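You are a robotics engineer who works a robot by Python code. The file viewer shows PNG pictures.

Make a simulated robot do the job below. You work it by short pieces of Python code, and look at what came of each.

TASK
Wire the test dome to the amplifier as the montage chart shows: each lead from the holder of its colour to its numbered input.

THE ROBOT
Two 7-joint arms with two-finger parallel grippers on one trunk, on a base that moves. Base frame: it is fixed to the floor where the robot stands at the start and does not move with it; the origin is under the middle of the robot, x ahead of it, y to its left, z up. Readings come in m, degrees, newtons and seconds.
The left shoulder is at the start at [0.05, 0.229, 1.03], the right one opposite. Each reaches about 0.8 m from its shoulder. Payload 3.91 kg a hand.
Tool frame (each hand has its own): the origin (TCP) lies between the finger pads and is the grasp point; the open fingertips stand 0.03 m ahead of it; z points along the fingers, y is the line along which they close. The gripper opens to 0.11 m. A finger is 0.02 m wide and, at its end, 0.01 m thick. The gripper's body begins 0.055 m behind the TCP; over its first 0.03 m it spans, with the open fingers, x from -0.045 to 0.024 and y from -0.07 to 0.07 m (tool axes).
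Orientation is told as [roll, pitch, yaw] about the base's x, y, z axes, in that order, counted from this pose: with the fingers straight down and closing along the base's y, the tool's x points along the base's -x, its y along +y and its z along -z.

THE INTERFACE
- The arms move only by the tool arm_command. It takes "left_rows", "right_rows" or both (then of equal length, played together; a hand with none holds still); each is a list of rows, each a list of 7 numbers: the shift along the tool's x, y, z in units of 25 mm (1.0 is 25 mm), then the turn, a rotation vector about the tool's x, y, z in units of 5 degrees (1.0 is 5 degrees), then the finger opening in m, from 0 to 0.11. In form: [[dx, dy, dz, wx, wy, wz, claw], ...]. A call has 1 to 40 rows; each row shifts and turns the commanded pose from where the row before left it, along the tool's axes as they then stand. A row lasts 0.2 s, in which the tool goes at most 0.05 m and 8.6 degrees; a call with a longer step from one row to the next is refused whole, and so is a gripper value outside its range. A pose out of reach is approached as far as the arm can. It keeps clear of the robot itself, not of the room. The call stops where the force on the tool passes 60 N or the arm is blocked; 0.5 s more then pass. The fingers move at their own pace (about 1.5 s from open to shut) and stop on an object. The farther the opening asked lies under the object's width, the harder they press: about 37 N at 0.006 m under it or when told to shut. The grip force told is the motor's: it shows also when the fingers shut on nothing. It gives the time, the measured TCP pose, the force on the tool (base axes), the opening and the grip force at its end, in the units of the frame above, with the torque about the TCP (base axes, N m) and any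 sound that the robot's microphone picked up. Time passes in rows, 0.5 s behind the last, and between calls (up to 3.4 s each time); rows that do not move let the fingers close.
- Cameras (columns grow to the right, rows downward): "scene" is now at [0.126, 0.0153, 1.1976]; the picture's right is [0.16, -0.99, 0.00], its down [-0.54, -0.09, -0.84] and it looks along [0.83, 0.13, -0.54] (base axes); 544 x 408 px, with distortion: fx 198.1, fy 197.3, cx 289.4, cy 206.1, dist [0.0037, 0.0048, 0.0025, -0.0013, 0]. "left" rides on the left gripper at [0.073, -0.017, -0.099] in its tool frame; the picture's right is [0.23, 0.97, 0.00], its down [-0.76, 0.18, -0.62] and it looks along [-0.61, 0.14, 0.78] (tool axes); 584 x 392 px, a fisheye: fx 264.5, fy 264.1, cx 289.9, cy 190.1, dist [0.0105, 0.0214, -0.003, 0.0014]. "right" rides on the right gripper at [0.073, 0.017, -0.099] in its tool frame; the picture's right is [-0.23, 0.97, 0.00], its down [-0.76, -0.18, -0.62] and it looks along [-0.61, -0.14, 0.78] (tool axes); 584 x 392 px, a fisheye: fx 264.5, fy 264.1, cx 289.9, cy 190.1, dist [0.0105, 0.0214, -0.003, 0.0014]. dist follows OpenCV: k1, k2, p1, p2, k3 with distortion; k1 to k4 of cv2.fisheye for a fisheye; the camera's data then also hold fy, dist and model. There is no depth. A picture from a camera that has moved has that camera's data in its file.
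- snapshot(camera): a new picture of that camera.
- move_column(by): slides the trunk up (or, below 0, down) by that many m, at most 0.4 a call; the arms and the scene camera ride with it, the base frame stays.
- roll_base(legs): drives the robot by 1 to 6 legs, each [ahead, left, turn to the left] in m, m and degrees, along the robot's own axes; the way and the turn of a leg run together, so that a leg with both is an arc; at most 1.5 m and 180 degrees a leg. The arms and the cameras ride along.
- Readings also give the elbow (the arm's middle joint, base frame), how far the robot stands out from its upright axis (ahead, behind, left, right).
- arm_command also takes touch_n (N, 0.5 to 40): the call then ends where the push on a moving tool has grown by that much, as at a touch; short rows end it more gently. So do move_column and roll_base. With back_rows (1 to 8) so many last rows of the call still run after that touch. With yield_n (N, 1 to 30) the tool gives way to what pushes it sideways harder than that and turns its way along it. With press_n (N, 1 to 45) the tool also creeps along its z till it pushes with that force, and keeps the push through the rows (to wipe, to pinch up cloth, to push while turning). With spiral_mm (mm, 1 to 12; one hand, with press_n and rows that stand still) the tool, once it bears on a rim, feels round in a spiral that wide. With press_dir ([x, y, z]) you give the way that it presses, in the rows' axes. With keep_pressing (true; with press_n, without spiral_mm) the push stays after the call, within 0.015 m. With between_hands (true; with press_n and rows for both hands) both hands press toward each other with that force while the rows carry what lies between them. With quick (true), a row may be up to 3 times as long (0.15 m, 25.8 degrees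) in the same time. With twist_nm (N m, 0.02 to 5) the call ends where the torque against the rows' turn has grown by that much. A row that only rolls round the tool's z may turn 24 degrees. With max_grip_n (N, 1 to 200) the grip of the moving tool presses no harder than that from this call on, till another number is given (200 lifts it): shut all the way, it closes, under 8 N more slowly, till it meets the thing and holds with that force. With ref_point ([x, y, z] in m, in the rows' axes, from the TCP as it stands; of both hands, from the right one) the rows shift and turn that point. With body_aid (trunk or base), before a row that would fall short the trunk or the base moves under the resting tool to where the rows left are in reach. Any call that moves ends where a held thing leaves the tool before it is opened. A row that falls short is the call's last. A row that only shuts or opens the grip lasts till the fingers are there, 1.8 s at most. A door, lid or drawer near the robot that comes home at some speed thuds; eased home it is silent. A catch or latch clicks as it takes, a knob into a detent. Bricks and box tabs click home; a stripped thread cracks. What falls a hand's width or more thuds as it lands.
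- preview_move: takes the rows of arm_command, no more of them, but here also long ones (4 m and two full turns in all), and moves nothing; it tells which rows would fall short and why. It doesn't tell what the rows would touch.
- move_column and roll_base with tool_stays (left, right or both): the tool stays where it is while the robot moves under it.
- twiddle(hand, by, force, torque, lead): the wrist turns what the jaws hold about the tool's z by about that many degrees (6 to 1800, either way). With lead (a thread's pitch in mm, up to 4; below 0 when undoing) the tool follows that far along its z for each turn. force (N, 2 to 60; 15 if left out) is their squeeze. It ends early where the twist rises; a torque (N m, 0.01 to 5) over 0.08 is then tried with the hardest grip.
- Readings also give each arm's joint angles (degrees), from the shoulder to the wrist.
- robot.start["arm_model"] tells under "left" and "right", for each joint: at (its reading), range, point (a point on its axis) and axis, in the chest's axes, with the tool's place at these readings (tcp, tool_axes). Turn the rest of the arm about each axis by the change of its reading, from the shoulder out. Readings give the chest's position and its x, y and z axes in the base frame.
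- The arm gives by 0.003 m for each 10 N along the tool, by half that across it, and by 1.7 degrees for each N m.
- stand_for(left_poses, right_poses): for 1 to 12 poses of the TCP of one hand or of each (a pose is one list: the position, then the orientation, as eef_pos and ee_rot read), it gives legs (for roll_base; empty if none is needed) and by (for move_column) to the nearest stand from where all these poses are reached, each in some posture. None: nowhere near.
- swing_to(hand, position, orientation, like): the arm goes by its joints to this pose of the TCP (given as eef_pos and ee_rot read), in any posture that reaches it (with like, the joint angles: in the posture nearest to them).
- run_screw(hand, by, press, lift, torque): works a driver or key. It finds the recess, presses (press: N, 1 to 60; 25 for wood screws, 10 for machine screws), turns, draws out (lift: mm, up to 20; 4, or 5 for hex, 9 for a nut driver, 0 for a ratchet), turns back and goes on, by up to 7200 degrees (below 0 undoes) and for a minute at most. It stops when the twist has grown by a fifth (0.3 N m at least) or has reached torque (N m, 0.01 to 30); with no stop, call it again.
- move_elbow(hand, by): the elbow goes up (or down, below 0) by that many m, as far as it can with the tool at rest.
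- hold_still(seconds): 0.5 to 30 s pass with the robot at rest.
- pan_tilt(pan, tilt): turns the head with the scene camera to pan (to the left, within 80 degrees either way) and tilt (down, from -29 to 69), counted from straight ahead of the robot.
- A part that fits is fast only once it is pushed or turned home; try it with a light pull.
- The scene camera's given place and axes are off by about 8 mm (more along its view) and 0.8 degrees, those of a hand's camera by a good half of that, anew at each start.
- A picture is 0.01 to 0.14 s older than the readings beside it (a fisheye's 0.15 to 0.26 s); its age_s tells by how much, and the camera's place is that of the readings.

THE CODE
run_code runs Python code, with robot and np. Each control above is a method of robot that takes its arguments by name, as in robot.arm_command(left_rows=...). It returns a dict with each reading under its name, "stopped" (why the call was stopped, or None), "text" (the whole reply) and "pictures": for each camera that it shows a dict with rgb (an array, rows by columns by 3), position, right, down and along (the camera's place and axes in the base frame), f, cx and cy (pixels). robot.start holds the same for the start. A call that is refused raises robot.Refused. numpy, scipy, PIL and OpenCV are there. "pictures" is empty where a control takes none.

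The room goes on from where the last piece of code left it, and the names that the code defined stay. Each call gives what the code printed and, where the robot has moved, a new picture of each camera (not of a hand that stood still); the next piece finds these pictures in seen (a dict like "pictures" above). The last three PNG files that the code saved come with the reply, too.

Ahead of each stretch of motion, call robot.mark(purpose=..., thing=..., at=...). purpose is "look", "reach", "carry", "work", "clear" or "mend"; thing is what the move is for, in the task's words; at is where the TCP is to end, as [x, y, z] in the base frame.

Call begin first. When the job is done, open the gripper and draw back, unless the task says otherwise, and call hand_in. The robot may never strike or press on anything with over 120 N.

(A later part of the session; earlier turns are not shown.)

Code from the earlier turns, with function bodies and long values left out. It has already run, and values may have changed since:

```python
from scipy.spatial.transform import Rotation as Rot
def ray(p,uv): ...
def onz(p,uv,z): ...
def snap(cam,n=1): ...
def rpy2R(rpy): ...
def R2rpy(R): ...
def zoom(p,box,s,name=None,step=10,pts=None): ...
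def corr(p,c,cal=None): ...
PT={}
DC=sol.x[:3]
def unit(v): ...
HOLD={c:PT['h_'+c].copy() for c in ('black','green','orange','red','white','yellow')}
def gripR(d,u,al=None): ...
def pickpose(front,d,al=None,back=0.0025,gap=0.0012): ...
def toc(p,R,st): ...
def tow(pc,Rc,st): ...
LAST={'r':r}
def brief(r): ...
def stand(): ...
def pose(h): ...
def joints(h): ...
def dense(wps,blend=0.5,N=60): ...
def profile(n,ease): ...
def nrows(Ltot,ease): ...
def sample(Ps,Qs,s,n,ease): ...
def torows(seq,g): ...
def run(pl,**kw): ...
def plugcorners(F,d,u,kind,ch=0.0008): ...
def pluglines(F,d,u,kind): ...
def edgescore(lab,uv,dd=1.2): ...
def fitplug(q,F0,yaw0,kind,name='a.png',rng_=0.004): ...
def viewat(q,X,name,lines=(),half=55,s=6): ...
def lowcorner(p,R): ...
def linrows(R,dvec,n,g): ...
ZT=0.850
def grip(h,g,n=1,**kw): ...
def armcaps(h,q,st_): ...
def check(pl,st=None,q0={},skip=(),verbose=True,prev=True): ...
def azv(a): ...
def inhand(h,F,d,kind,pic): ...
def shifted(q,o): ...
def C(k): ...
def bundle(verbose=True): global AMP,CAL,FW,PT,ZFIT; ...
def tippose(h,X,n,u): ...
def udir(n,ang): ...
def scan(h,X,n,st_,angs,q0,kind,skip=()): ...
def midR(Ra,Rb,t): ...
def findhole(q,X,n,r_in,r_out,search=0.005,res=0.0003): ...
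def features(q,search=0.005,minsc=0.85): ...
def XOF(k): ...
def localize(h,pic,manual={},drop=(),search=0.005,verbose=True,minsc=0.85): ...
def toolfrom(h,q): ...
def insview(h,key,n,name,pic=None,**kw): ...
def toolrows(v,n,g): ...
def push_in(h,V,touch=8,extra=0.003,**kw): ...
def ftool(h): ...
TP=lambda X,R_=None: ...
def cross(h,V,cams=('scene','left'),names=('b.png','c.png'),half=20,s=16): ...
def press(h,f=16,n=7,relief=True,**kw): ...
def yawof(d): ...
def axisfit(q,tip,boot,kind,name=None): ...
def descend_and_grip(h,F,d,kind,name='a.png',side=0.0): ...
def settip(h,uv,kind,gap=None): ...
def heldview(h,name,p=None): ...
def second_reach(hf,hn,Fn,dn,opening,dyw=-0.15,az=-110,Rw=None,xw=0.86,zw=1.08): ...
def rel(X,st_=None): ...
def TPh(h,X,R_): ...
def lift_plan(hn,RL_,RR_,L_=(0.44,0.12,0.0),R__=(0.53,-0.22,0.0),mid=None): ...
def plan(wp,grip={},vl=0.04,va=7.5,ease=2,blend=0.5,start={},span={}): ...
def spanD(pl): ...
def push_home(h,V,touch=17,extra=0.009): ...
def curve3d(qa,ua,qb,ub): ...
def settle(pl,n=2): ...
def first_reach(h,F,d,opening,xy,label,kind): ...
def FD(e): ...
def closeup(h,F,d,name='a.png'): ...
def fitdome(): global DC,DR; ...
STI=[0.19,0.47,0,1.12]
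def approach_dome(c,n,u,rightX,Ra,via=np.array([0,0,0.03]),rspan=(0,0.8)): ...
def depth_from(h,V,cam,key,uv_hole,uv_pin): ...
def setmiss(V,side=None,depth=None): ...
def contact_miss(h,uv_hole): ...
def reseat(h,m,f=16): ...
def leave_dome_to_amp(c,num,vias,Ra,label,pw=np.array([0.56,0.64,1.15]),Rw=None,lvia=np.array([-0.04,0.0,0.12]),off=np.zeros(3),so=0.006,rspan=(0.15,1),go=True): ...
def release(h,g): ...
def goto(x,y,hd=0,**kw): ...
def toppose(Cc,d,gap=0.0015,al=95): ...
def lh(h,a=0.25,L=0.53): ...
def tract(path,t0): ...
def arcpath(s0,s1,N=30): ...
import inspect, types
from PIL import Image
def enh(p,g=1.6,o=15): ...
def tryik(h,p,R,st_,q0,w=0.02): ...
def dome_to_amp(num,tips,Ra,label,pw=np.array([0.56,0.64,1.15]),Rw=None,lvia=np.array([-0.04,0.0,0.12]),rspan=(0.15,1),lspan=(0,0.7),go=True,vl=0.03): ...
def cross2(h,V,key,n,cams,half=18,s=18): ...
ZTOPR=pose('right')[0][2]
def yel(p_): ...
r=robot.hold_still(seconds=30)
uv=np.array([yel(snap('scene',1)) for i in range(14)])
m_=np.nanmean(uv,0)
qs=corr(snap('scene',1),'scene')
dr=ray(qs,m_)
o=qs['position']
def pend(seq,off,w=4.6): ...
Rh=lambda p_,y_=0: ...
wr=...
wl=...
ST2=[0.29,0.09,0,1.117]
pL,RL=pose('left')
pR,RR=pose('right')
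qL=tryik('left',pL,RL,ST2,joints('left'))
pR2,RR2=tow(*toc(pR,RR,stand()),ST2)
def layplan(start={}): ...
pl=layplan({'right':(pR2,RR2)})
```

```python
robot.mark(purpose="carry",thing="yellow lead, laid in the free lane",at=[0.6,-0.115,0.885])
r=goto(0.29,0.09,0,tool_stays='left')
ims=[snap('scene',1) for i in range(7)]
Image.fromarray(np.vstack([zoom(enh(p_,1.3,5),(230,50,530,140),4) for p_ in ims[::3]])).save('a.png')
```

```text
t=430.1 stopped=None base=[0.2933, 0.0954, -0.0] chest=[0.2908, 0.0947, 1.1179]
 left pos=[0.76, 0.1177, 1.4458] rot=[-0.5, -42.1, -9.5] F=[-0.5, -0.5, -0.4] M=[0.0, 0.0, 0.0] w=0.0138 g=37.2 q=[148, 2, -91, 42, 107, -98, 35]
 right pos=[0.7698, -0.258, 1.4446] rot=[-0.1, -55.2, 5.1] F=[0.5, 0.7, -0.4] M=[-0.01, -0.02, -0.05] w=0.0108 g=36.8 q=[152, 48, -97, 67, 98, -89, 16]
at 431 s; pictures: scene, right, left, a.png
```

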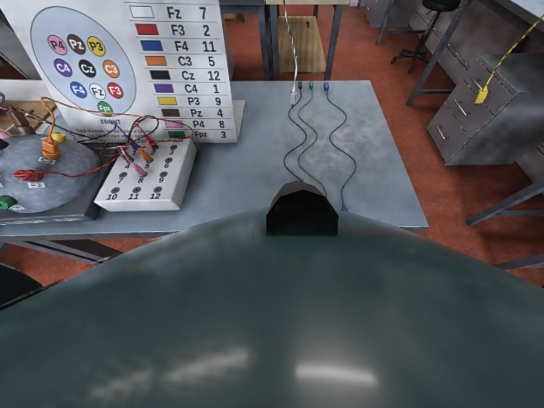

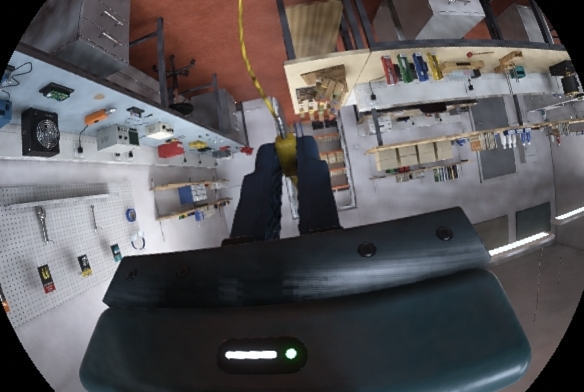

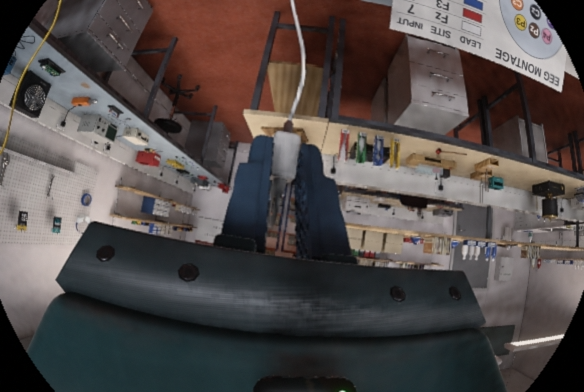

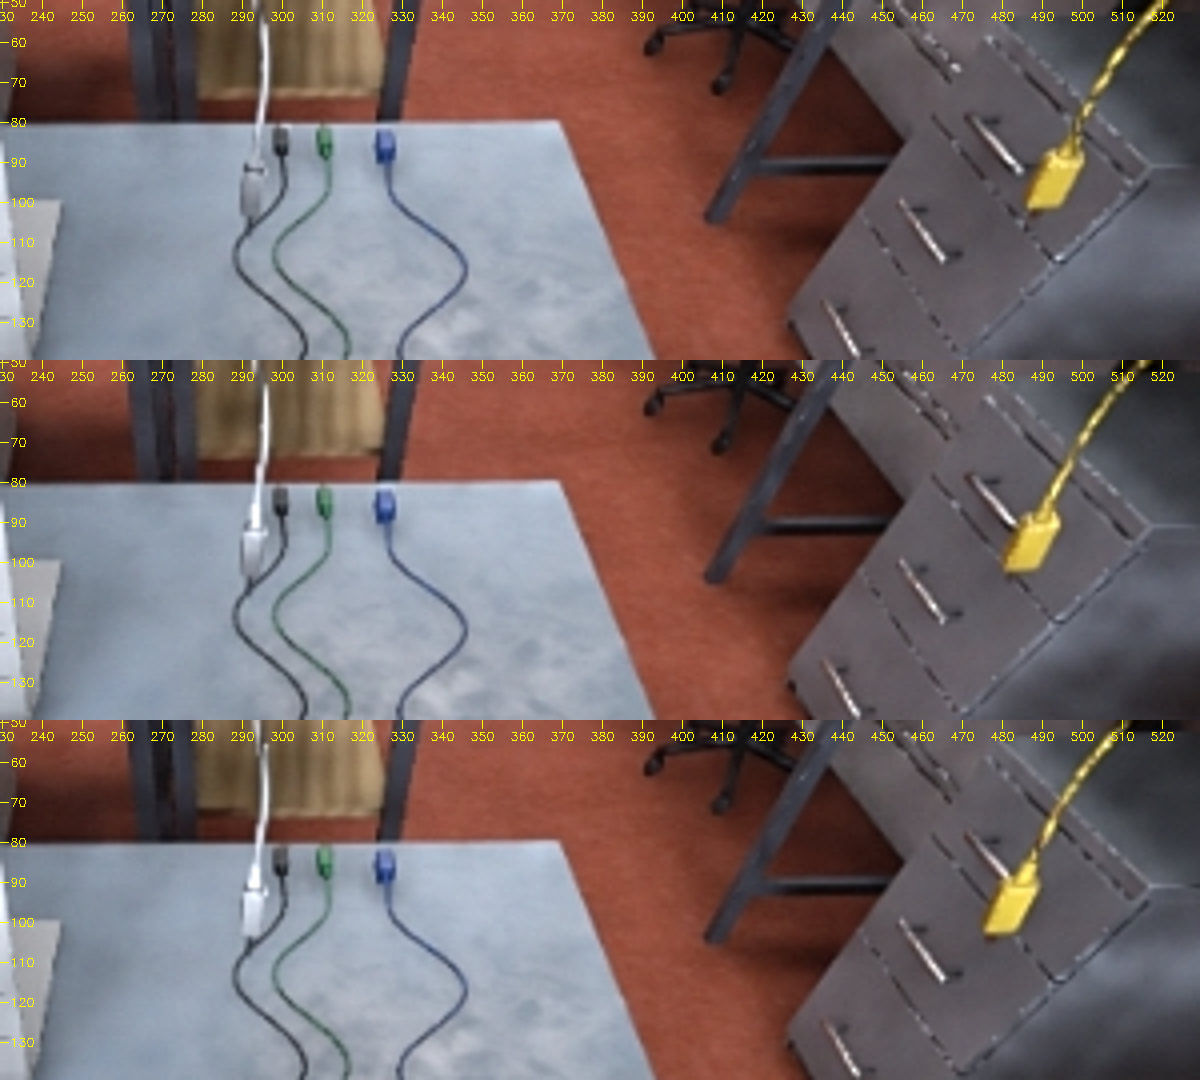

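```python
uv=np.array([yel(snap('scene',1)) for i in range(13)]); print(uv.round(0).tolist())
p_=snap('scene',1); qs=corr(p_,'scene'); m_=np.nanmean(uv,0)
for z in (0.95,0.96,0.97): print('yellow',onz(qs,m_,z).round(3))
for z in (0.92,0.93,0.94): print('white',onz(qs,(292,108),z).round(3))
```

```text
[[457.0, 98.0], [457.0, 98.0], [457.0, 98.0], [456.0, 98.0], [456.0, 98.0], [456.0, 97.0], [455.0, 98.0], [455.0, 97.0], [455.0, 97.0], [455.0, 97.0], [454.0, 97.0], [454.0, 97.0], [454.0, 97.0]]
yellow [ 0.858 -0.298  0.95 ]
yellow [ 0.842 -0.284  0.96 ]
yellow [ 0.825 -0.27   0.97 ]
white [0.857 0.091 0.92 ]
white [0.842 0.091 0.93 ]
white [0.827 0.091 0.94 ]
at 436 s; pictures: none, as the robot has not moved
```

```python
p_=snap('scene',1); pr=snap('right',1); pl_=snap('left',1)
Image.fromarray(np.hstack([zoom(enh(p_,1.3,5),(344,0,544,200),3),zoom(pr,(190,0,390,200),3)])).save('a.png'); print(yel(p_))
```

```text
(np.float64(452.4864864864865), np.float64(97.13513513513513))
at 437 s; pictures: a.png
```

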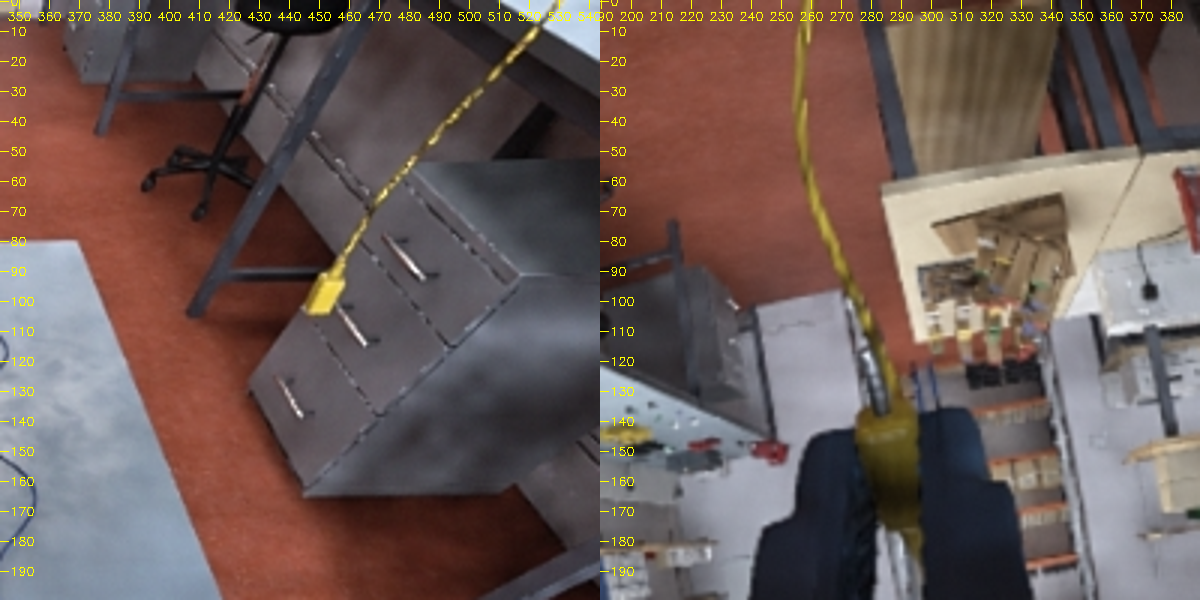

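```python
wr=[(np.array([0.90,-0.135,1.43]),Rh(-60,3)),(np.array([0.975,-0.11,1.395]),Rh(-62,0))]
wl=[(np.array([0.84,0.185,1.405]),Rh(-42,-10))]
pl=plan({'left':wl,'right':wr},vl=0.03,va=6,ease=5,blend=0.8); e=check(pl)
robot.mark(purpose="carry",thing="yellow and white leads, laid in free lanes",at=wr[-1][0].tolist())
r=run(settle(pl,1))
ims=[snap('scene',1) for i in range(7)]
Image.fromarray(np.vstack([zoom(enh(p_,1.3,5),(220,50,420,130),6) for p_ in ims[::3]])).save('a.png')
```

```text
left rows 14 marg 15 err 0.000 q [136.  10. -84.  44.  94. -95.  27.] {'fing': (0.281, 'chart', 13), 'body': (0.35, 'chart', 13), 'cam': (0.378, 'chart', 13), 'arm': (0.288, 'amp', 0)}
right rows 14 marg 20 err 0.000 q [121.  14. -67.  35.  60. -74.  20.] {'fing': (0.422, 'chart', 13), 'body': (0.395, 'chart', 13), 'cam': (0.396, 'chart', 13), 'arm': (0.29, 'table', 0)}
arm-arm 0.157 at 8
preview: every row is in reach
t=439.9 stopped=None base=[0.2933, 0.0954, -0.0] chest=[0.2903, 0.0951, 1.1172]
 left pos=[0.8393, 0.1863, 1.4029] rot=[-0.5, -42.1, -9.6] F=[-0.2, 0.0, -1.2] M=[0.01, 0.02, -0.01] w=0.0138 g=37.5 q=[140, 10, -92, 45, 102, -91, 28]
 right pos=[0.9737, -0.1087, 1.3924] rot=[-0.1, -61.9, 0.3] F=[0.1, 0.2, 0.3] M=[0.01, 0.03, 0.04] w=0.0108 g=37.0 q=[131, 15, -100, 35, 91, -65, 22]
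  >left joints allow a turn about the tool's z of: [200.0, -150.0]
  >right joints allow a turn about the tool's z of: [150.0, -190.0]
at 441 s; pictures: scene, right, left, a.png
```

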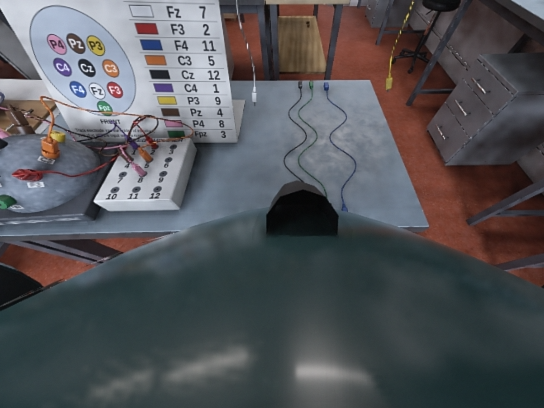

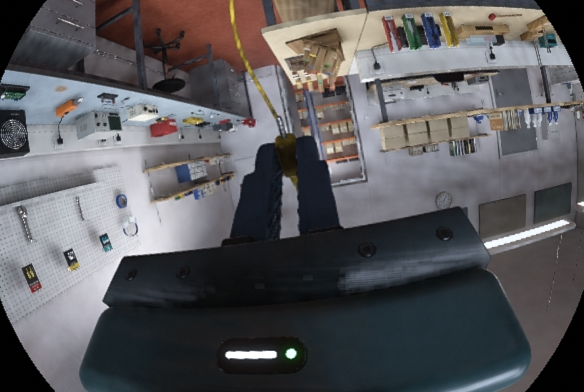

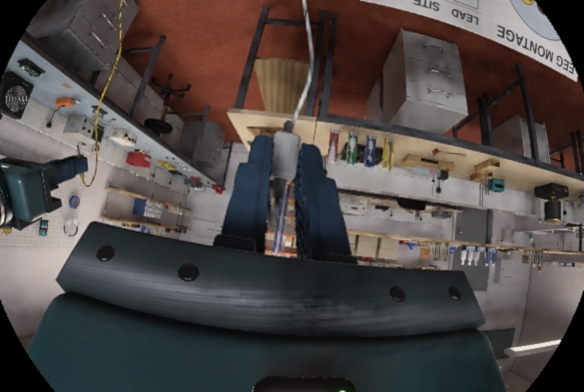

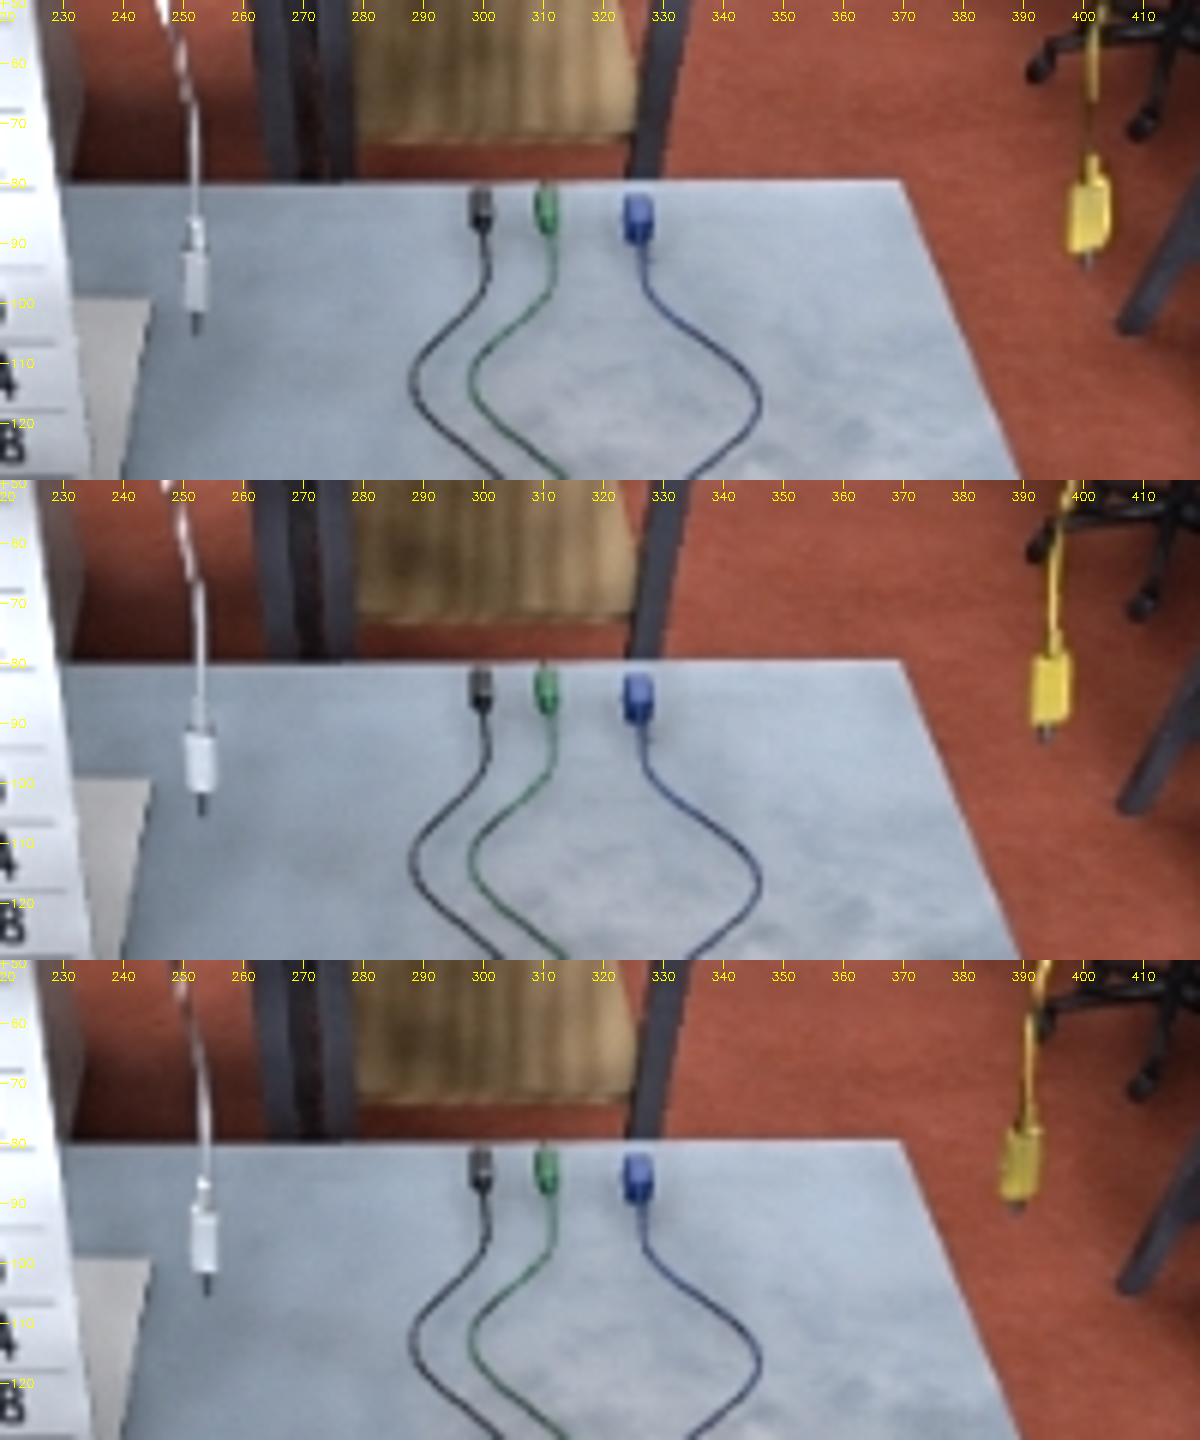

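```python
r=robot.hold_still(seconds=6); LAST['r']=r
p_=snap('scene',2); qs=corr(p_,'scene'); zoom(enh(p_,1.3,5),(220,50,420,130),7,'a.png')
```

```text
at 450 s; pictures: scene, a.png
```

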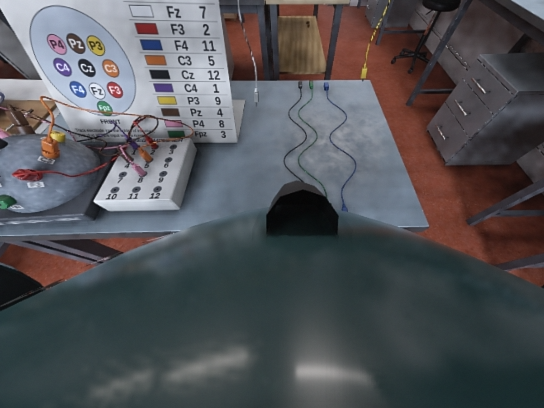

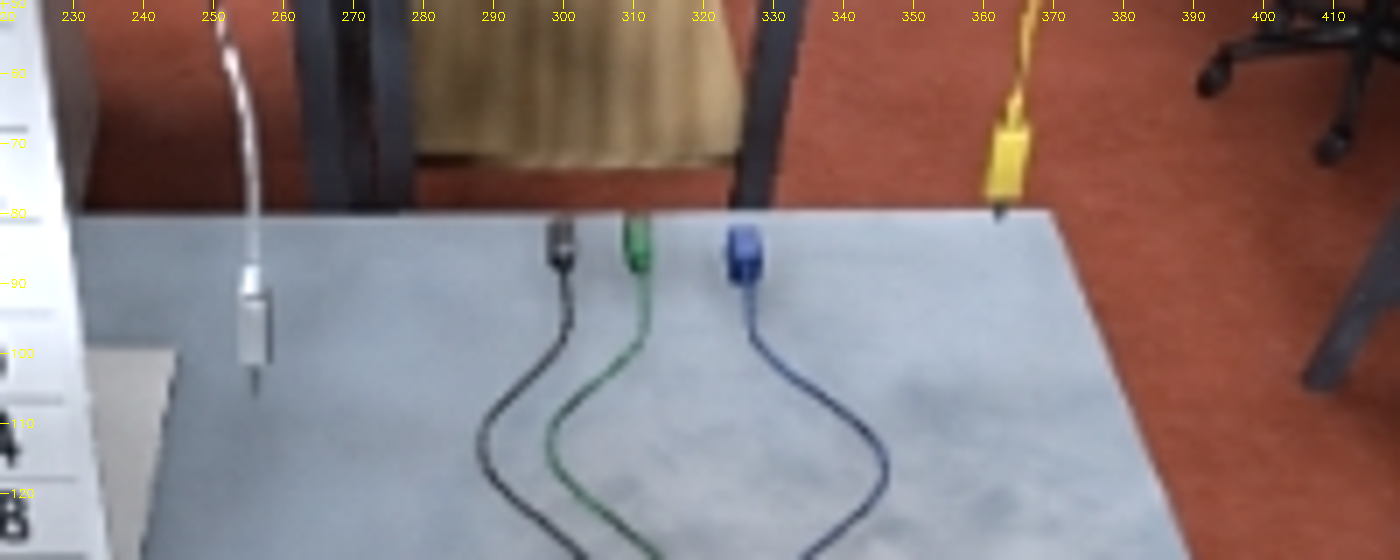

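```python
for z in (0.885,0.895): print('yellow',onz(qs,(362.3,80.5),z).round(3),'white',onz(qs,(256,106),z).round(3))
wr=[(np.array([0.955,-0.108,1.335]),Rh(-56,0)),(np.array([0.79,-0.11,1.265]),Rh(-36,0)),(np.array([0.61,-0.112,1.19]),Rh(-22,0))]
wl=[(np.array([0.815,0.175,1.345]),Rh(-38,-10)),(np.array([0.70,0.155,1.285]),Rh(-22,-12)),(np.array([0.57,0.14,1.225]),Rh(-5,-15))]
pl=plan({'left':wl,'right':wr},vl=0.028,va=6,ease=2,blend=0.6); e=check(pl)
```

```text
yellow [ 1.05  -0.131  0.885] white [0.915 0.192 0.885]
yellow [ 1.031 -0.124  0.895] white [0.9   0.189 0.895]
left rows 18 marg 13 err 0.000 q [ 136.   24.  -81.  104.  134. -102.   74.] {'fing': (0.244, 'chart', 3), 'body': (0.317, 'chart', 3), 'cam': (0.36, 'chart', 3), 'arm': (0.277, 'hred', 16)}
right rows 18 marg 13 err 0.000 q [ 138.   57.  -86.  125.  117. -102.   71.] {'fing': (0.308, 'table', 17), 'body': (0.36, 'chart', 3), 'cam': (0.379, 'chart', 2), 'arm': (0.288, 'table', 2)}
arm-arm 0.091 at 17
preview: left hand would fall short: row 17, 18 (row 17: the arm would meet the robot's body; short by 0.013 m and 1.0 degrees; the last pose is in reach with the trunk moved by -0.05 m; with body_aid the robot looks for a place from which the rows are in reach)
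at 450 s; pictures: scene
```

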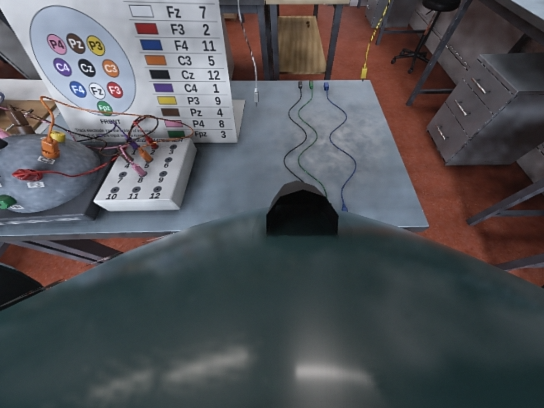

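```python
wl[-1]=(np.array([0.60,0.14,1.24]),Rh(-5,-15))
pl=plan({'left':wl,'right':wr},vl=0.028,va=6,ease=2,blend=0.6); pv=robot.preview_move(**pl['rows'])['text']; print(pv)
if 'short' not in pv:
    robot.mark(purpose="carry",thing="yellow and white leads, laid in free lanes",at=wr[-1][0].tolist())
    r=run(settle(pl,1))
    p_=snap('scene',4); qs=corr(p_,'scene'); zoom(enh(p_,1.3,5),(220,60,420,200),7,'a.png')
```

```text
every row is in reach
t=454.6 stopped=None base=[0.2933, 0.0954, -0.0] chest=[0.2909, 0.0944, 1.1176]
 left pos=[0.601, 0.1388, 1.242] rot=[0.4, -4.8, -15.1] F=[0.1, -0.4, -0.6] M=[0.0, 0.03, 0.0] w=0.0138 g=36.5 q=[140, 22, -87, 96, 135, -102, 65]
 right pos=[0.6105, -0.1105, 1.193] rot=[-0.1, -22.2, -0.2] F=[0.4, 0.3, 0.2] M=[0.0, 0.02, 0.02] w=0.0108 g=37.5 q=[150, 56, -99, 124, 120, -97, 68]
  >left joints allow a turn about the tool's z of: [240.0, -130.0]
  >right joints allow a turn about the tool's z of: [110.0, -250.0]
at 455 s; pictures: scene, right, left, a.png
```

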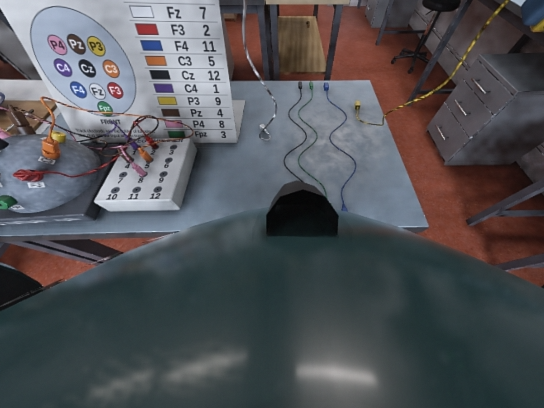

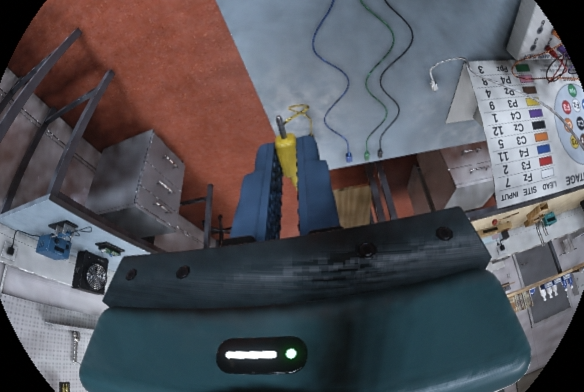

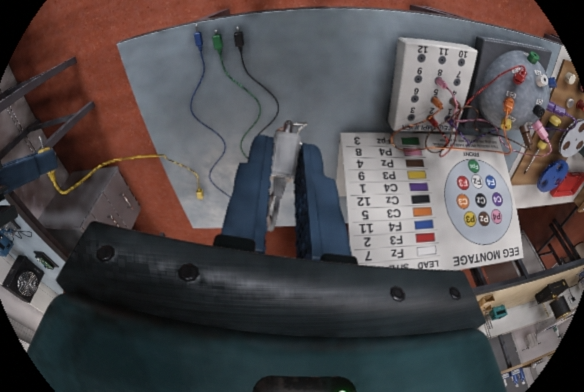

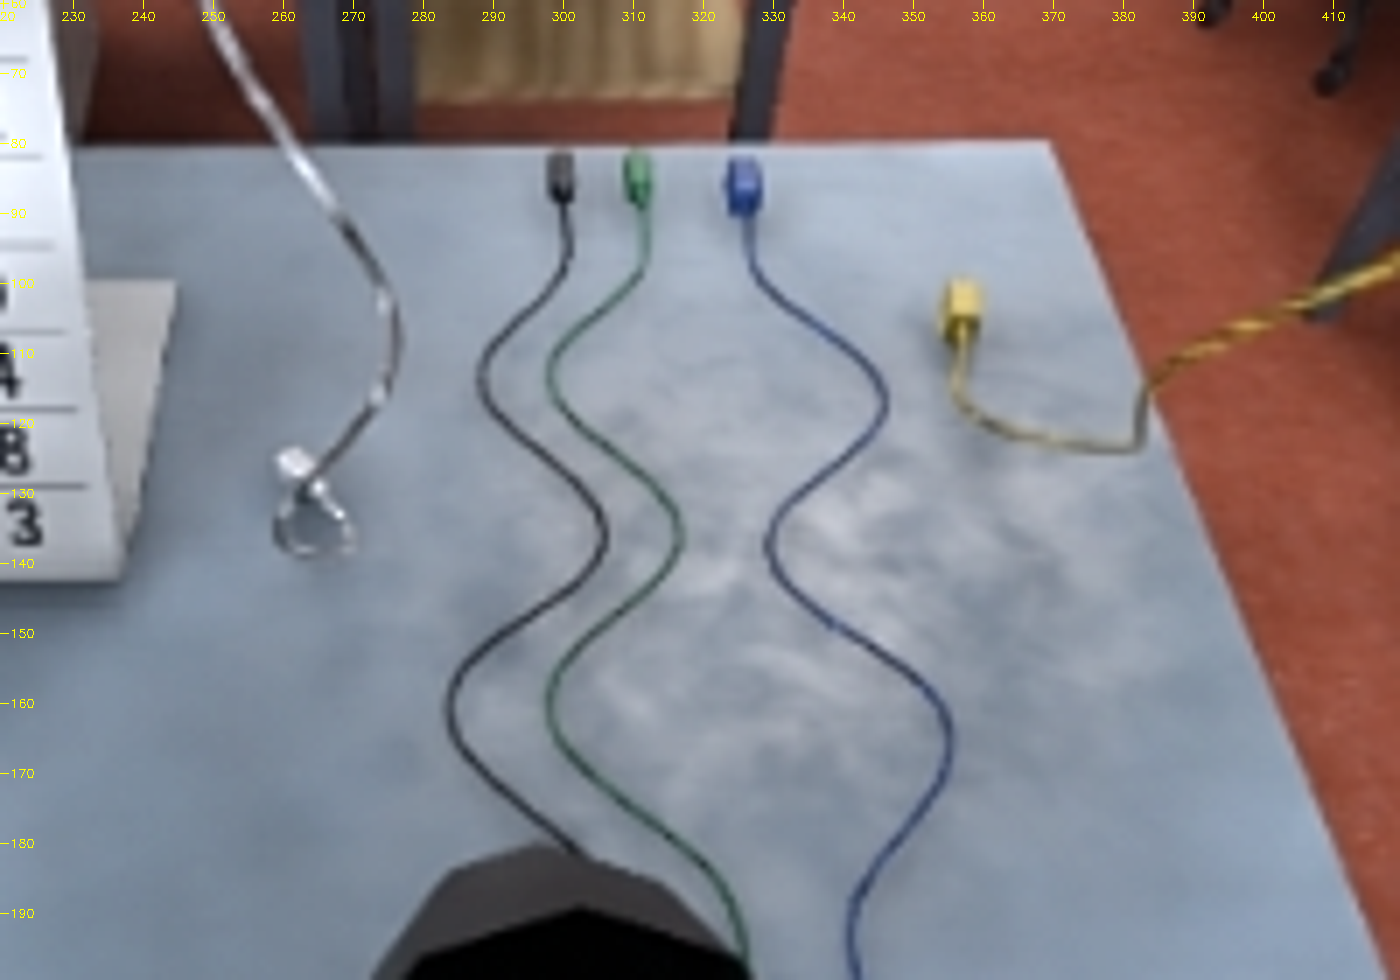

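```python
pr=snap('right',6); qr=corr(pr,'right'); zoom(enh(qr,1.3,5),(415,50,475,105),14,'a.png',step=5); zoom(enh(qs,1.3,5),(250,112,280,142),24,'b.png',step=5)
c='white'; n=unit(HOLD[c]-DC); print(n)
for q0 in ([110,30,-100,90,100,-80,100.],[110,30,-100,90,100,-80,-100.]):
    scan('left',HOLD[c],n,STI,range(-180,180,30),np.array(q0),'thick',('h'+c,)); print()
for az in (-180,-170,-160,-145):
    tryik('right',*TPh('right',PT[7]-[0,0,0.014],gripR([0,0,-1],azv(az))),STI,[90,30,-90,90,80,-70,60],0.022)
```

```text
[-0.5814 -0.0343  0.8129]
60 q [ 76.  64. -67. 126.  96. -66. -67.] m18 wrist [0.55 0.72 1.15] cam [0.61 0.73 1.05] {'fing': (0.02, 'dome'), 'body': (0.082, 'hblue'), 'cam': (0.073, 'hpurple'), 'arm': (0.116, 'hpurple')}
90 q [ 52.  73. -51. 139.  74. -49. -35.] m5 wrist [0.49 0.74 1.11] cam [0.54 0.74 1.01] {'fing': (0.02, 'dome'), 'body': (0.079, 'hpurple'), 'cam': (0.084, 'side'), 'arm': (0.127, 'hpurple')}

-150 q [ 134.  -14. -136.  138.   65.  -93. -171.] m1 wrist [0.4  0.52 1.04] cam [0.48 0.51 0.95] {'fing': (0.02, 'dome'), 'body': (0.056, 'hred'), 'cam': (0.089, 'plate'), 'arm': (0.113, 'hred')}
-120 q [ 128.   -5. -128.  125.   81.  -98. -165.] m7 wrist [0.45 0.47 1.07] cam [0.53 0.46 0.98] {'fing': (0.02, 'dome'), 'body': (0.045, 'hred'), 'cam': (0.076, 'hred'), 'arm': (0.096, 'hred')}
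-90 q [ 125.    2. -122.  114.   94.  -99. -155.] m16 wrist [0.51 0.45 1.11] cam [0.59 0.46 1.03] {'fing': (0.02, 'dome'), 'body': (0.044, 'hred'), 'cam': (0.07, 'hred'), 'arm': (0.09, 'hred')}
-60 q [ 121.   12. -117.  106.  103.  -98. -142.] m17 wrist [0.57 0.47 1.15] cam [0.64 0.49 1.07] {'fing': (0.02, 'dome'), 'body': (0.046, 'hred'), 'cam': (0.073, 'horange'), 'arm': (0.098, 'hred')}
-30 q [ 116.   24. -109.  104.  108.  -95. -127.] m20 wrist [0.6  0.53 1.18] cam [0.68 0.55 1.09] {'fing': (0.02, 'dome'), 'body': (0.059, 'hred'), 'cam': (0.086, 'horange'), 'arm': (0.117, 'hred')}
0 q [ 109.   38.  -99.  107.  109.  -90. -109.] m25 wrist [0.62 0.6  1.2 ] cam [0.68 0.62 1.1 ] {'fing': (0.02, 'dome'), 'body': (0.079, 'horange'), 'cam': (0.095, 'hbrown'), 'arm': (0.128, 'hblack')}
30 q [ 96.  52. -85. 115. 105. -80. -89.] m29 wrist [0.6  0.67 1.18] cam [0.66 0.69 1.08] {'fing': (0.02, 'dome'), 'body': (0.079, 'hpurple'), 'cam': (0.08, 'hpurple'), 'arm': (0.124, 'hpurple')}
60 q [ 76.  64. -67. 126.  96. -66. -67.] m18 wrist [0.55 0.72 1.15] cam [0.61 0.73 1.05] {'fing': (0.02, 'dome'), 'body': (0.082, 'hblue'), 'cam': (0.073, 'hpurple'), 'arm': (0.116, 'hpurple')}
90 q [ 52.  73. -51. 139.  75. -49. -35.] m5 wrist [0.49 0.74 1.11] cam [0.54 0.74 1.01] {'fing': (0.02, 'dome'), 'body': (0.079, 'hpurple'), 'cam': (0.084, 'side'), 'arm': (0.127, 'hpurple')}

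right [0.637 0.451 0.927] [  0. -40.   0.] [  94.   19. -103.  118.   48.  -86.  104.] 0.000 0.0 m 26.0 {'fing': (0.004, 'amp'), 'body': (-0.0, 'hred'), 'cam': (0.064, 'hred'), 'arm': (0.063, 'hred')}
right [0.638 0.447 0.927] [  0. -40.  10.] [ 89.  25. -98. 121.  44. -82.  91.] 0.000 0.0 m 23.0 {'fing': (0.004, 'amp'), 'body': (0.014, 'hred'), 'cam': (0.082, 'hred'), 'arm': (0.077, 'hred')}
right [0.639 0.442 0.927] [  0. -40.  20.] [ 82.  31. -91. 122.  42. -78.  76.] 0.000 0.0 m 22.0 {'fing': (0.004, 'amp'), 'body': (0.022, 'hred'), 'cam': (0.081, 'amp'), 'arm': (0.091, 'hred')}
right [0.642 0.436 0.927] [ -0. -40.  35.] [ 74.  37. -83. 122.  47. -69.  54.] 0.000 0.0 m 22.0 {'fing': (0.004, 'amp'), 'body': (0.037, 'hred'), 'cam': (0.067, 'amp'), 'arm': (0.1, 'a8')}
at 456 s; pictures: a.png, b.png
```

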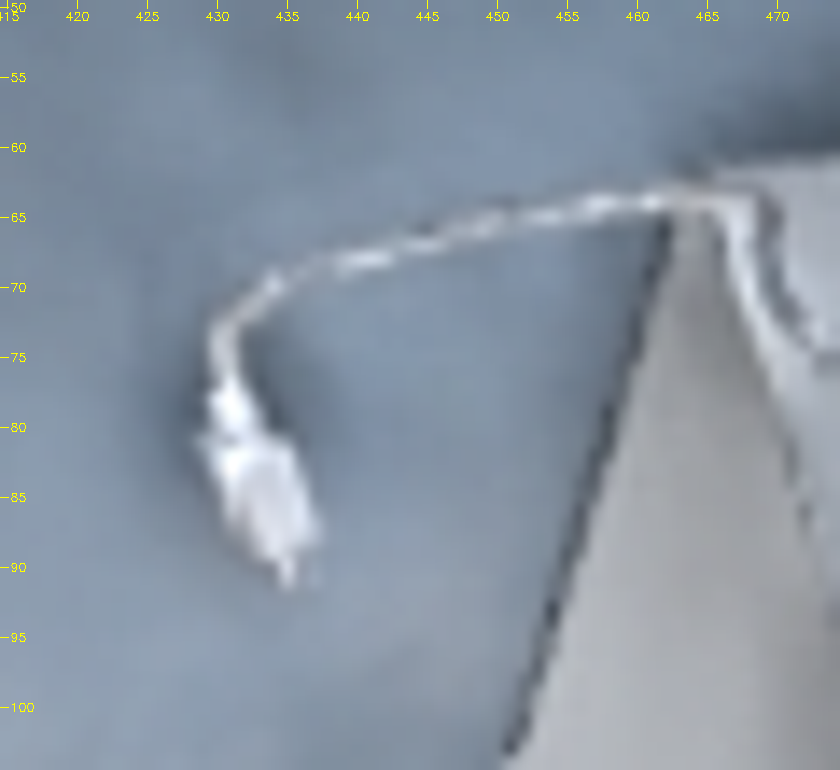

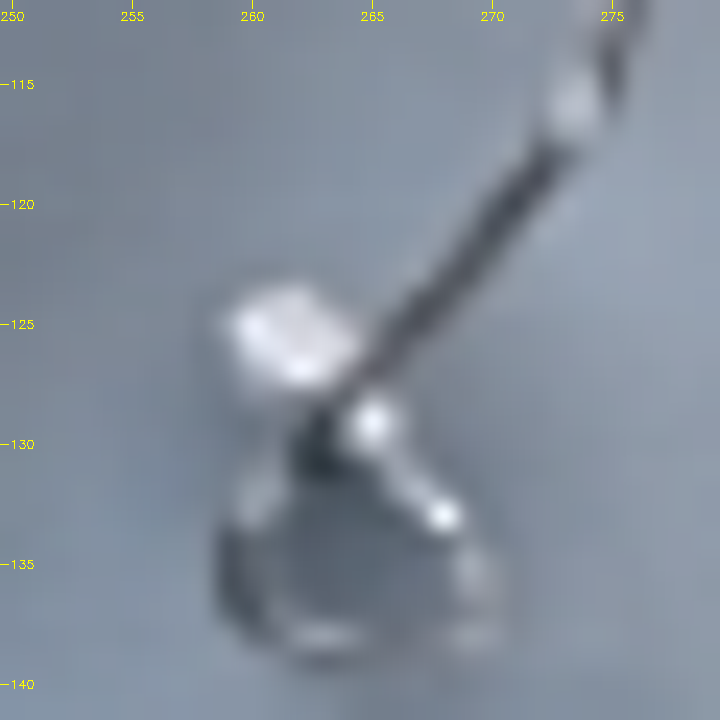

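```python
F,d=axisfit(qr,(435.3,92.5),(430.3,76),'slim')
u=udir(n,35); Ri=gripR(-n,u); print(R2rpy(Ri))
Cy=np.array([0.598,-0.112]); po,Ro=toppose(Cy,azv(180),al=95); po[2]=ZTOPR
pL,RL=pose('left'); pR,RR=pose('right')
wl=[(np.array([0.61,0.24,1.16]),midR(RL,Ri,0.5)),TPh('left',[0.61,0.35,1.02],Ri)]
wr=[(np.array([0.60,-0.10,1.05]),Rh(-10,0)),(po+[0,0,0.05],Ro),(po+[0,0,0.006],Ro)]
pl=plan({'left':wl,'right':wr},vl=0.028,va=8); e=check(pl); print(np.degrees(Rot.from_matrix(RL.T@Ri).as_rotvec()))
pg,Rg=pickpose(F,d); tryik('right',pg,Rg,stand(),[82,29,-100,125,26,-85,-85],0.026)
```

```text
plug front [0.8723 0.1759 0.8555] yaw 24.4 len 0.0528
[  19.7713   -9.0343 -150.203 ]
left rows 19 marg 11 err 0.000 q [ 98.  84. -70. 129. 121. -93. -97.] {'fing': (0.128, 'a8', 18), 'body': (0.138, 'hred', 18), 'cam': (0.14, 'horange', 18), 'arm': (0.184, 'hred', 18)}
right rows 19 marg 2 err 0.000 q [ 87.  63. -96. 141.  77. -85.  79.] {'fing': (0.011, 'table', 18), 'body': (0.094, 'table', 18), 'cam': (0.127, 'table', 18), 'arm': (0.141, 'table', 18)}
arm-arm 0.098 at 0
preview: every row is in reach
[  6.6592 -25.4599 130.9905]
right [0.843 0.162 0.878] [   0.   50. -156.] [  74.   14.  -91.   92.   28.  -60. -111.] 0.000 0.0 m 37.0 {'fing': (0.001, 'table'), 'body': (0.029, 'table'), 'cam': (0.084, 'chart'), 'arm': (0.075, 'table')}
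at 456 s; pictures: scene
```

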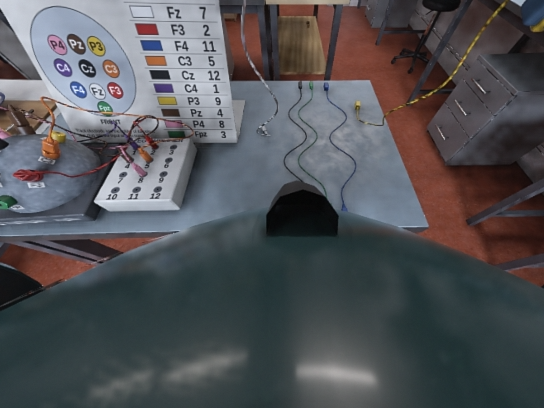

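```python
Cy=np.array([0.610,-0.112]); po,Ro=toppose(Cy,azv(180),al=95); po[2]=ZTOPR
wr=[(np.array([0.615,-0.10,1.05]),Rh(-10,0)),(po+[0,0,0.05],Ro),(po+[0,0,0.006],Ro)]
pl=plan({'left':wl,'right':wr},vl=0.028,va=8)
robot.mark(purpose="carry",thing="yellow lead's plug",at=po.round(3).tolist())
r=run(pl)
r=brief(robot.arm_command(right_rows=linrows(Ro,[0,0,-0.010],5,0.0),touch_n=2))
p_=snap('scene',4); qs=corr(p_,'scene'); zoom(enh(p_,1.3,5),(200,70,440,230),6,'a.png')
```

```text
t=460.1 stopped=None base=[0.2933, 0.0954, -0.0] chest=[0.2909, 0.0944, 1.1176]
 left pos=[0.6006, 0.363, 1.0659] rot=[19.8, -9.2, -150.5] F=[0.5, -0.2, -0.2] M=[-0.02, -0.04, 0.01] w=0.0138 g=36.7 q=[97, 83, -70, 128, 121, -93, -98]
 right pos=[0.6074, -0.1095, 0.8872] rot=[-0.1, -5.1, -0.1] F=[0.1, -0.8, 0.0] M=[0.05, -0.02, 0.02] w=0.0108 g=36.7 q=[114, 56, -126, 139, 81, -69, 81]
  >left joints allow a turn about the tool's z of: [70.0, -270.0]
  >right joints allow a turn about the tool's z of: [90.0, -250.0]
t=461.3 stopped=stopped in row 4 (right hand): the force on the tool changed by as much as was asked; the commanded pose now lies on the row's line, as far along as the tool got base=[0.2933, 0.0954, -0.0] chest=[0.2904, 0.0963, 1.1155]
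 left pos=[0.6004, 0.3628, 1.0656] rot=[19.7, -9.2, -150.5] F=[-1.1, 0.1, -0.8] M=[0.01, -0.02, 0.0] w=0.0138 g=37.0 q=[98, 83, -70, 128, 121, -93, -97]
 right pos=[0.6067, -0.1091, 0.8853] rot=[-0.1, -5.1, -0.1] F=[0.3, 0.0, 0.2] M=[0.05, 0.02, -0.03] w=0.0108 g=36.5 q=[111, 57, -123, 138, 80, -71, 81]
  >right joints allow a turn about the tool's z of: [90.0, -250.0]
  >stopped in row 4 (right hand): the force on the tool changed by as much as was asked; the commanded pose now lies on the row's line, as far along as the tool got
at 461 s; pictures: scene, right, left, a.png
```

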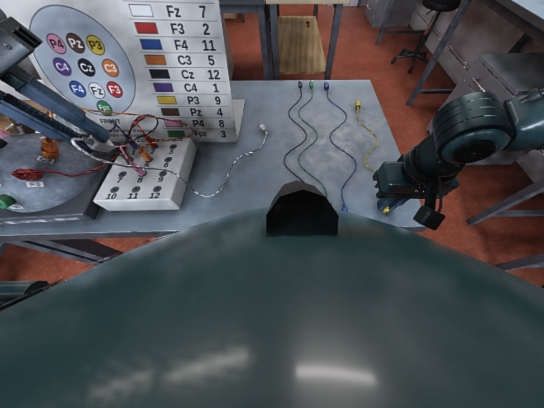

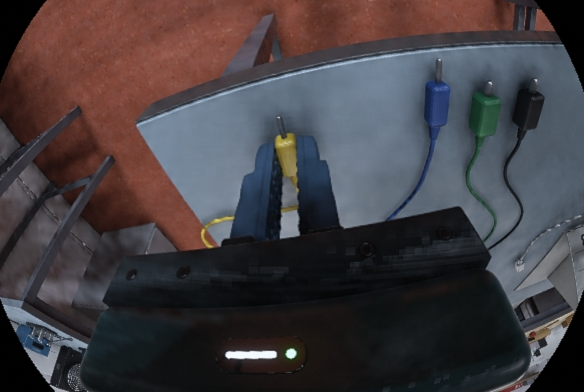

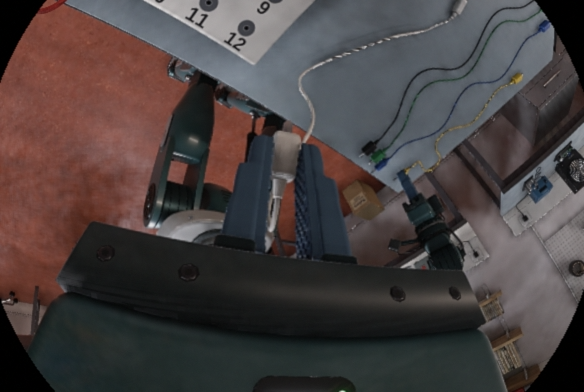

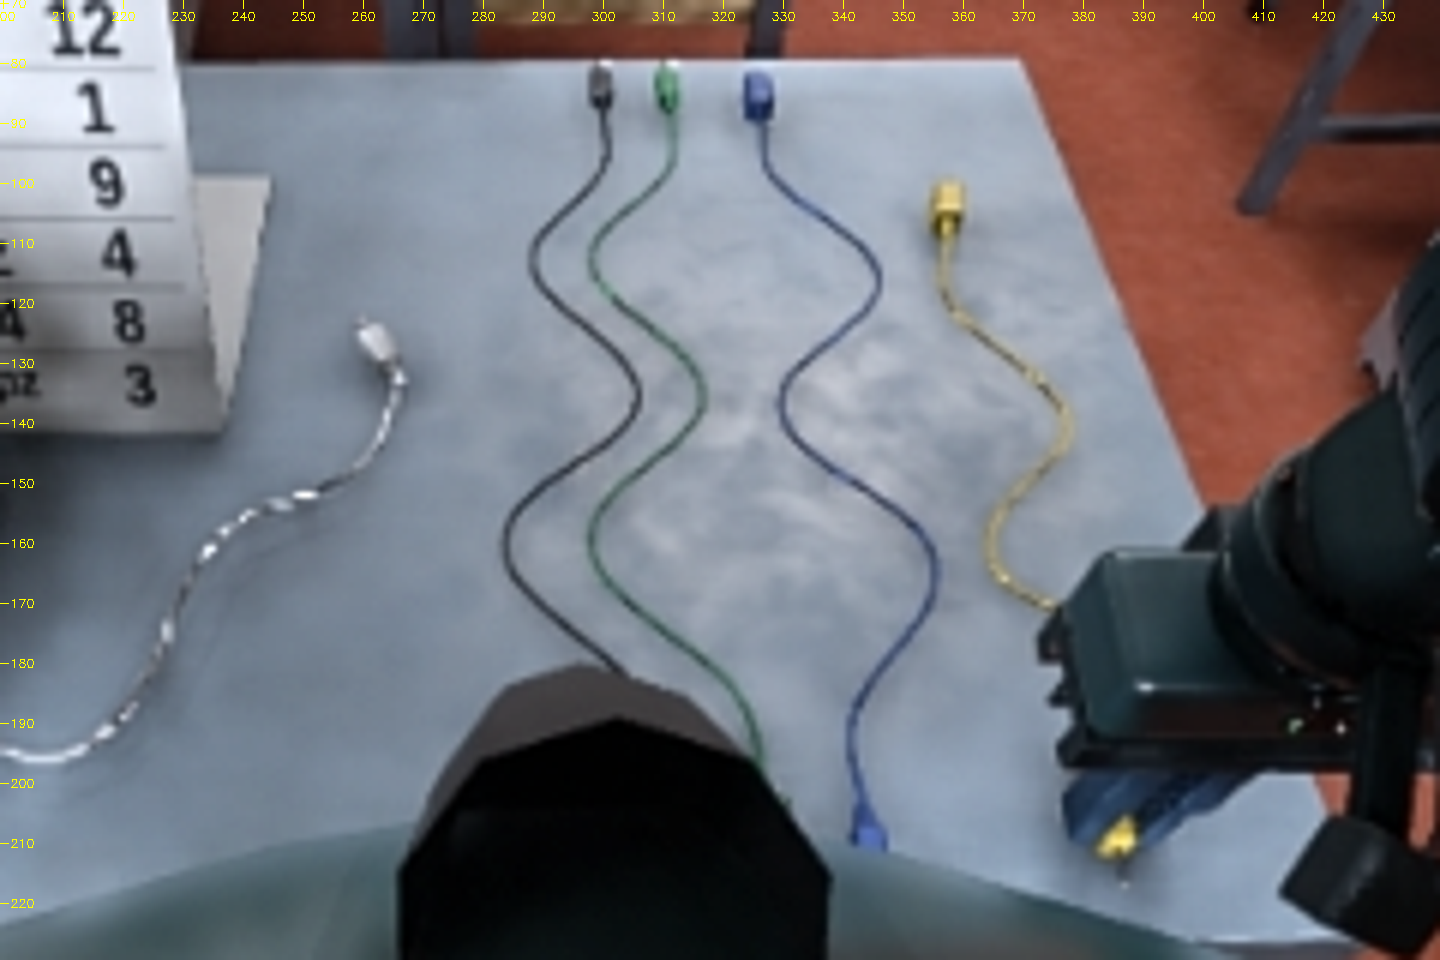

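```python
F2,d2=axisfit(qs,(259.7,122.5),(265.3,131),'slim')
F=np.array([0.871,0.176,ZT+0.0055]); d=azv(21); pg,Rg=pickpose(F,d)
robot.mark(purpose="reach",thing="white lead's plug",at=pg.round(3).tolist())
r=grip('right',0.024,1); p,R=pose('right')
wr=[(p+[0,0,0.055],R),(np.array([0.66,-0.06,1.0]),rpy2R([0,0,65])),(np.array([0.76,0.06,1.0]),rpy2R([0,28,150])),(pg+np.array([-0.02,-0.02,0.075]),Rg),(pg+np.array([-0.003,0,0.03]),Rg)]
pl=plan({'right':wr},grip={'right':0.026},vl=0.035,va=8.3); e=check(pl)
```

```text
plug front [0.8694 0.1759 0.8555] yaw 27.3 len 0.0400
t=461.9 stopped=None base=[0.2933, 0.0954, -0.0] chest=[0.2904, 0.0962, 1.1155]
 left pos=[0.6004, 0.3628, 1.0656] rot=[19.7, -9.2, -150.5] F=[-0.1, -0.9, 0.3] M=[0.01, -0.04, -0.02] w=0.0138 g=37.4 q=[98, 83, -70, 128, 121, -93, -97]
 right pos=[0.6082, -0.1092, 0.8846] rot=[-0.1, -4.7, -0.1] F=[1.1, 0.1, -0.5] M=[0.01, -0.02, -0.02] w=0.0239 g=0.1 q=[111, 57, -123, 138, 81, -71, 80]
  >right joints allow a turn about the tool's z of: [90.0, -250.0]
right rows 30 marg 5 err 0.000 q [  78.   13.  -91.   94.   31.  -66. -107.] {'fing': (0.016, 'table', 0), 'body': (0.059, 'table', 29), 'cam': (0.095, 'chart', 29), 'arm': (0.105, 'table', 29)}
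arm-arm 0.167 at 22
preview: every row is in reach
at 462 s; pictures: scene, right
```

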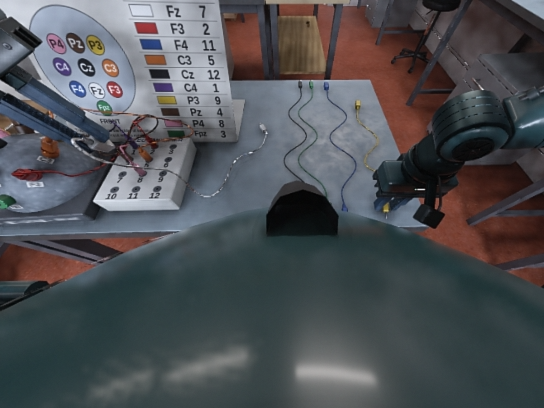

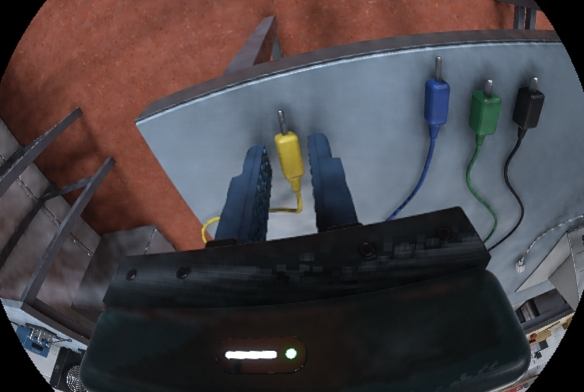

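```python
r=run(settle(pl,1)); pic=closeup('right',F,d)
```

```text
t=469.0 stopped=None base=[0.2933, 0.0954, -0.0] chest=[0.2902, 0.0956, 1.1186]
 left pos=[0.6005, 0.3628, 1.0656] rot=[19.7, -9.2, -150.5] F=[0.2, 0.0, 0.0] M=[0.02, 0.0, 0.02] w=0.0138 g=37.2 q=[97, 83, -70, 128, 121, -92, -98]
 right pos=[0.8372, 0.1649, 0.9069] rot=[0.0, 50.4, -158.8] F=[-0.1, 0.2, 0.3] M=[-0.02, -0.01, 0.02] w=0.0259 g=0.0 q=[101, 6, -120, 94, 40, -51, -82]
  >right joints allow a turn about the tool's z of: [310.0, -120.0]
at 469 s; pictures: scene, right, a.png
```

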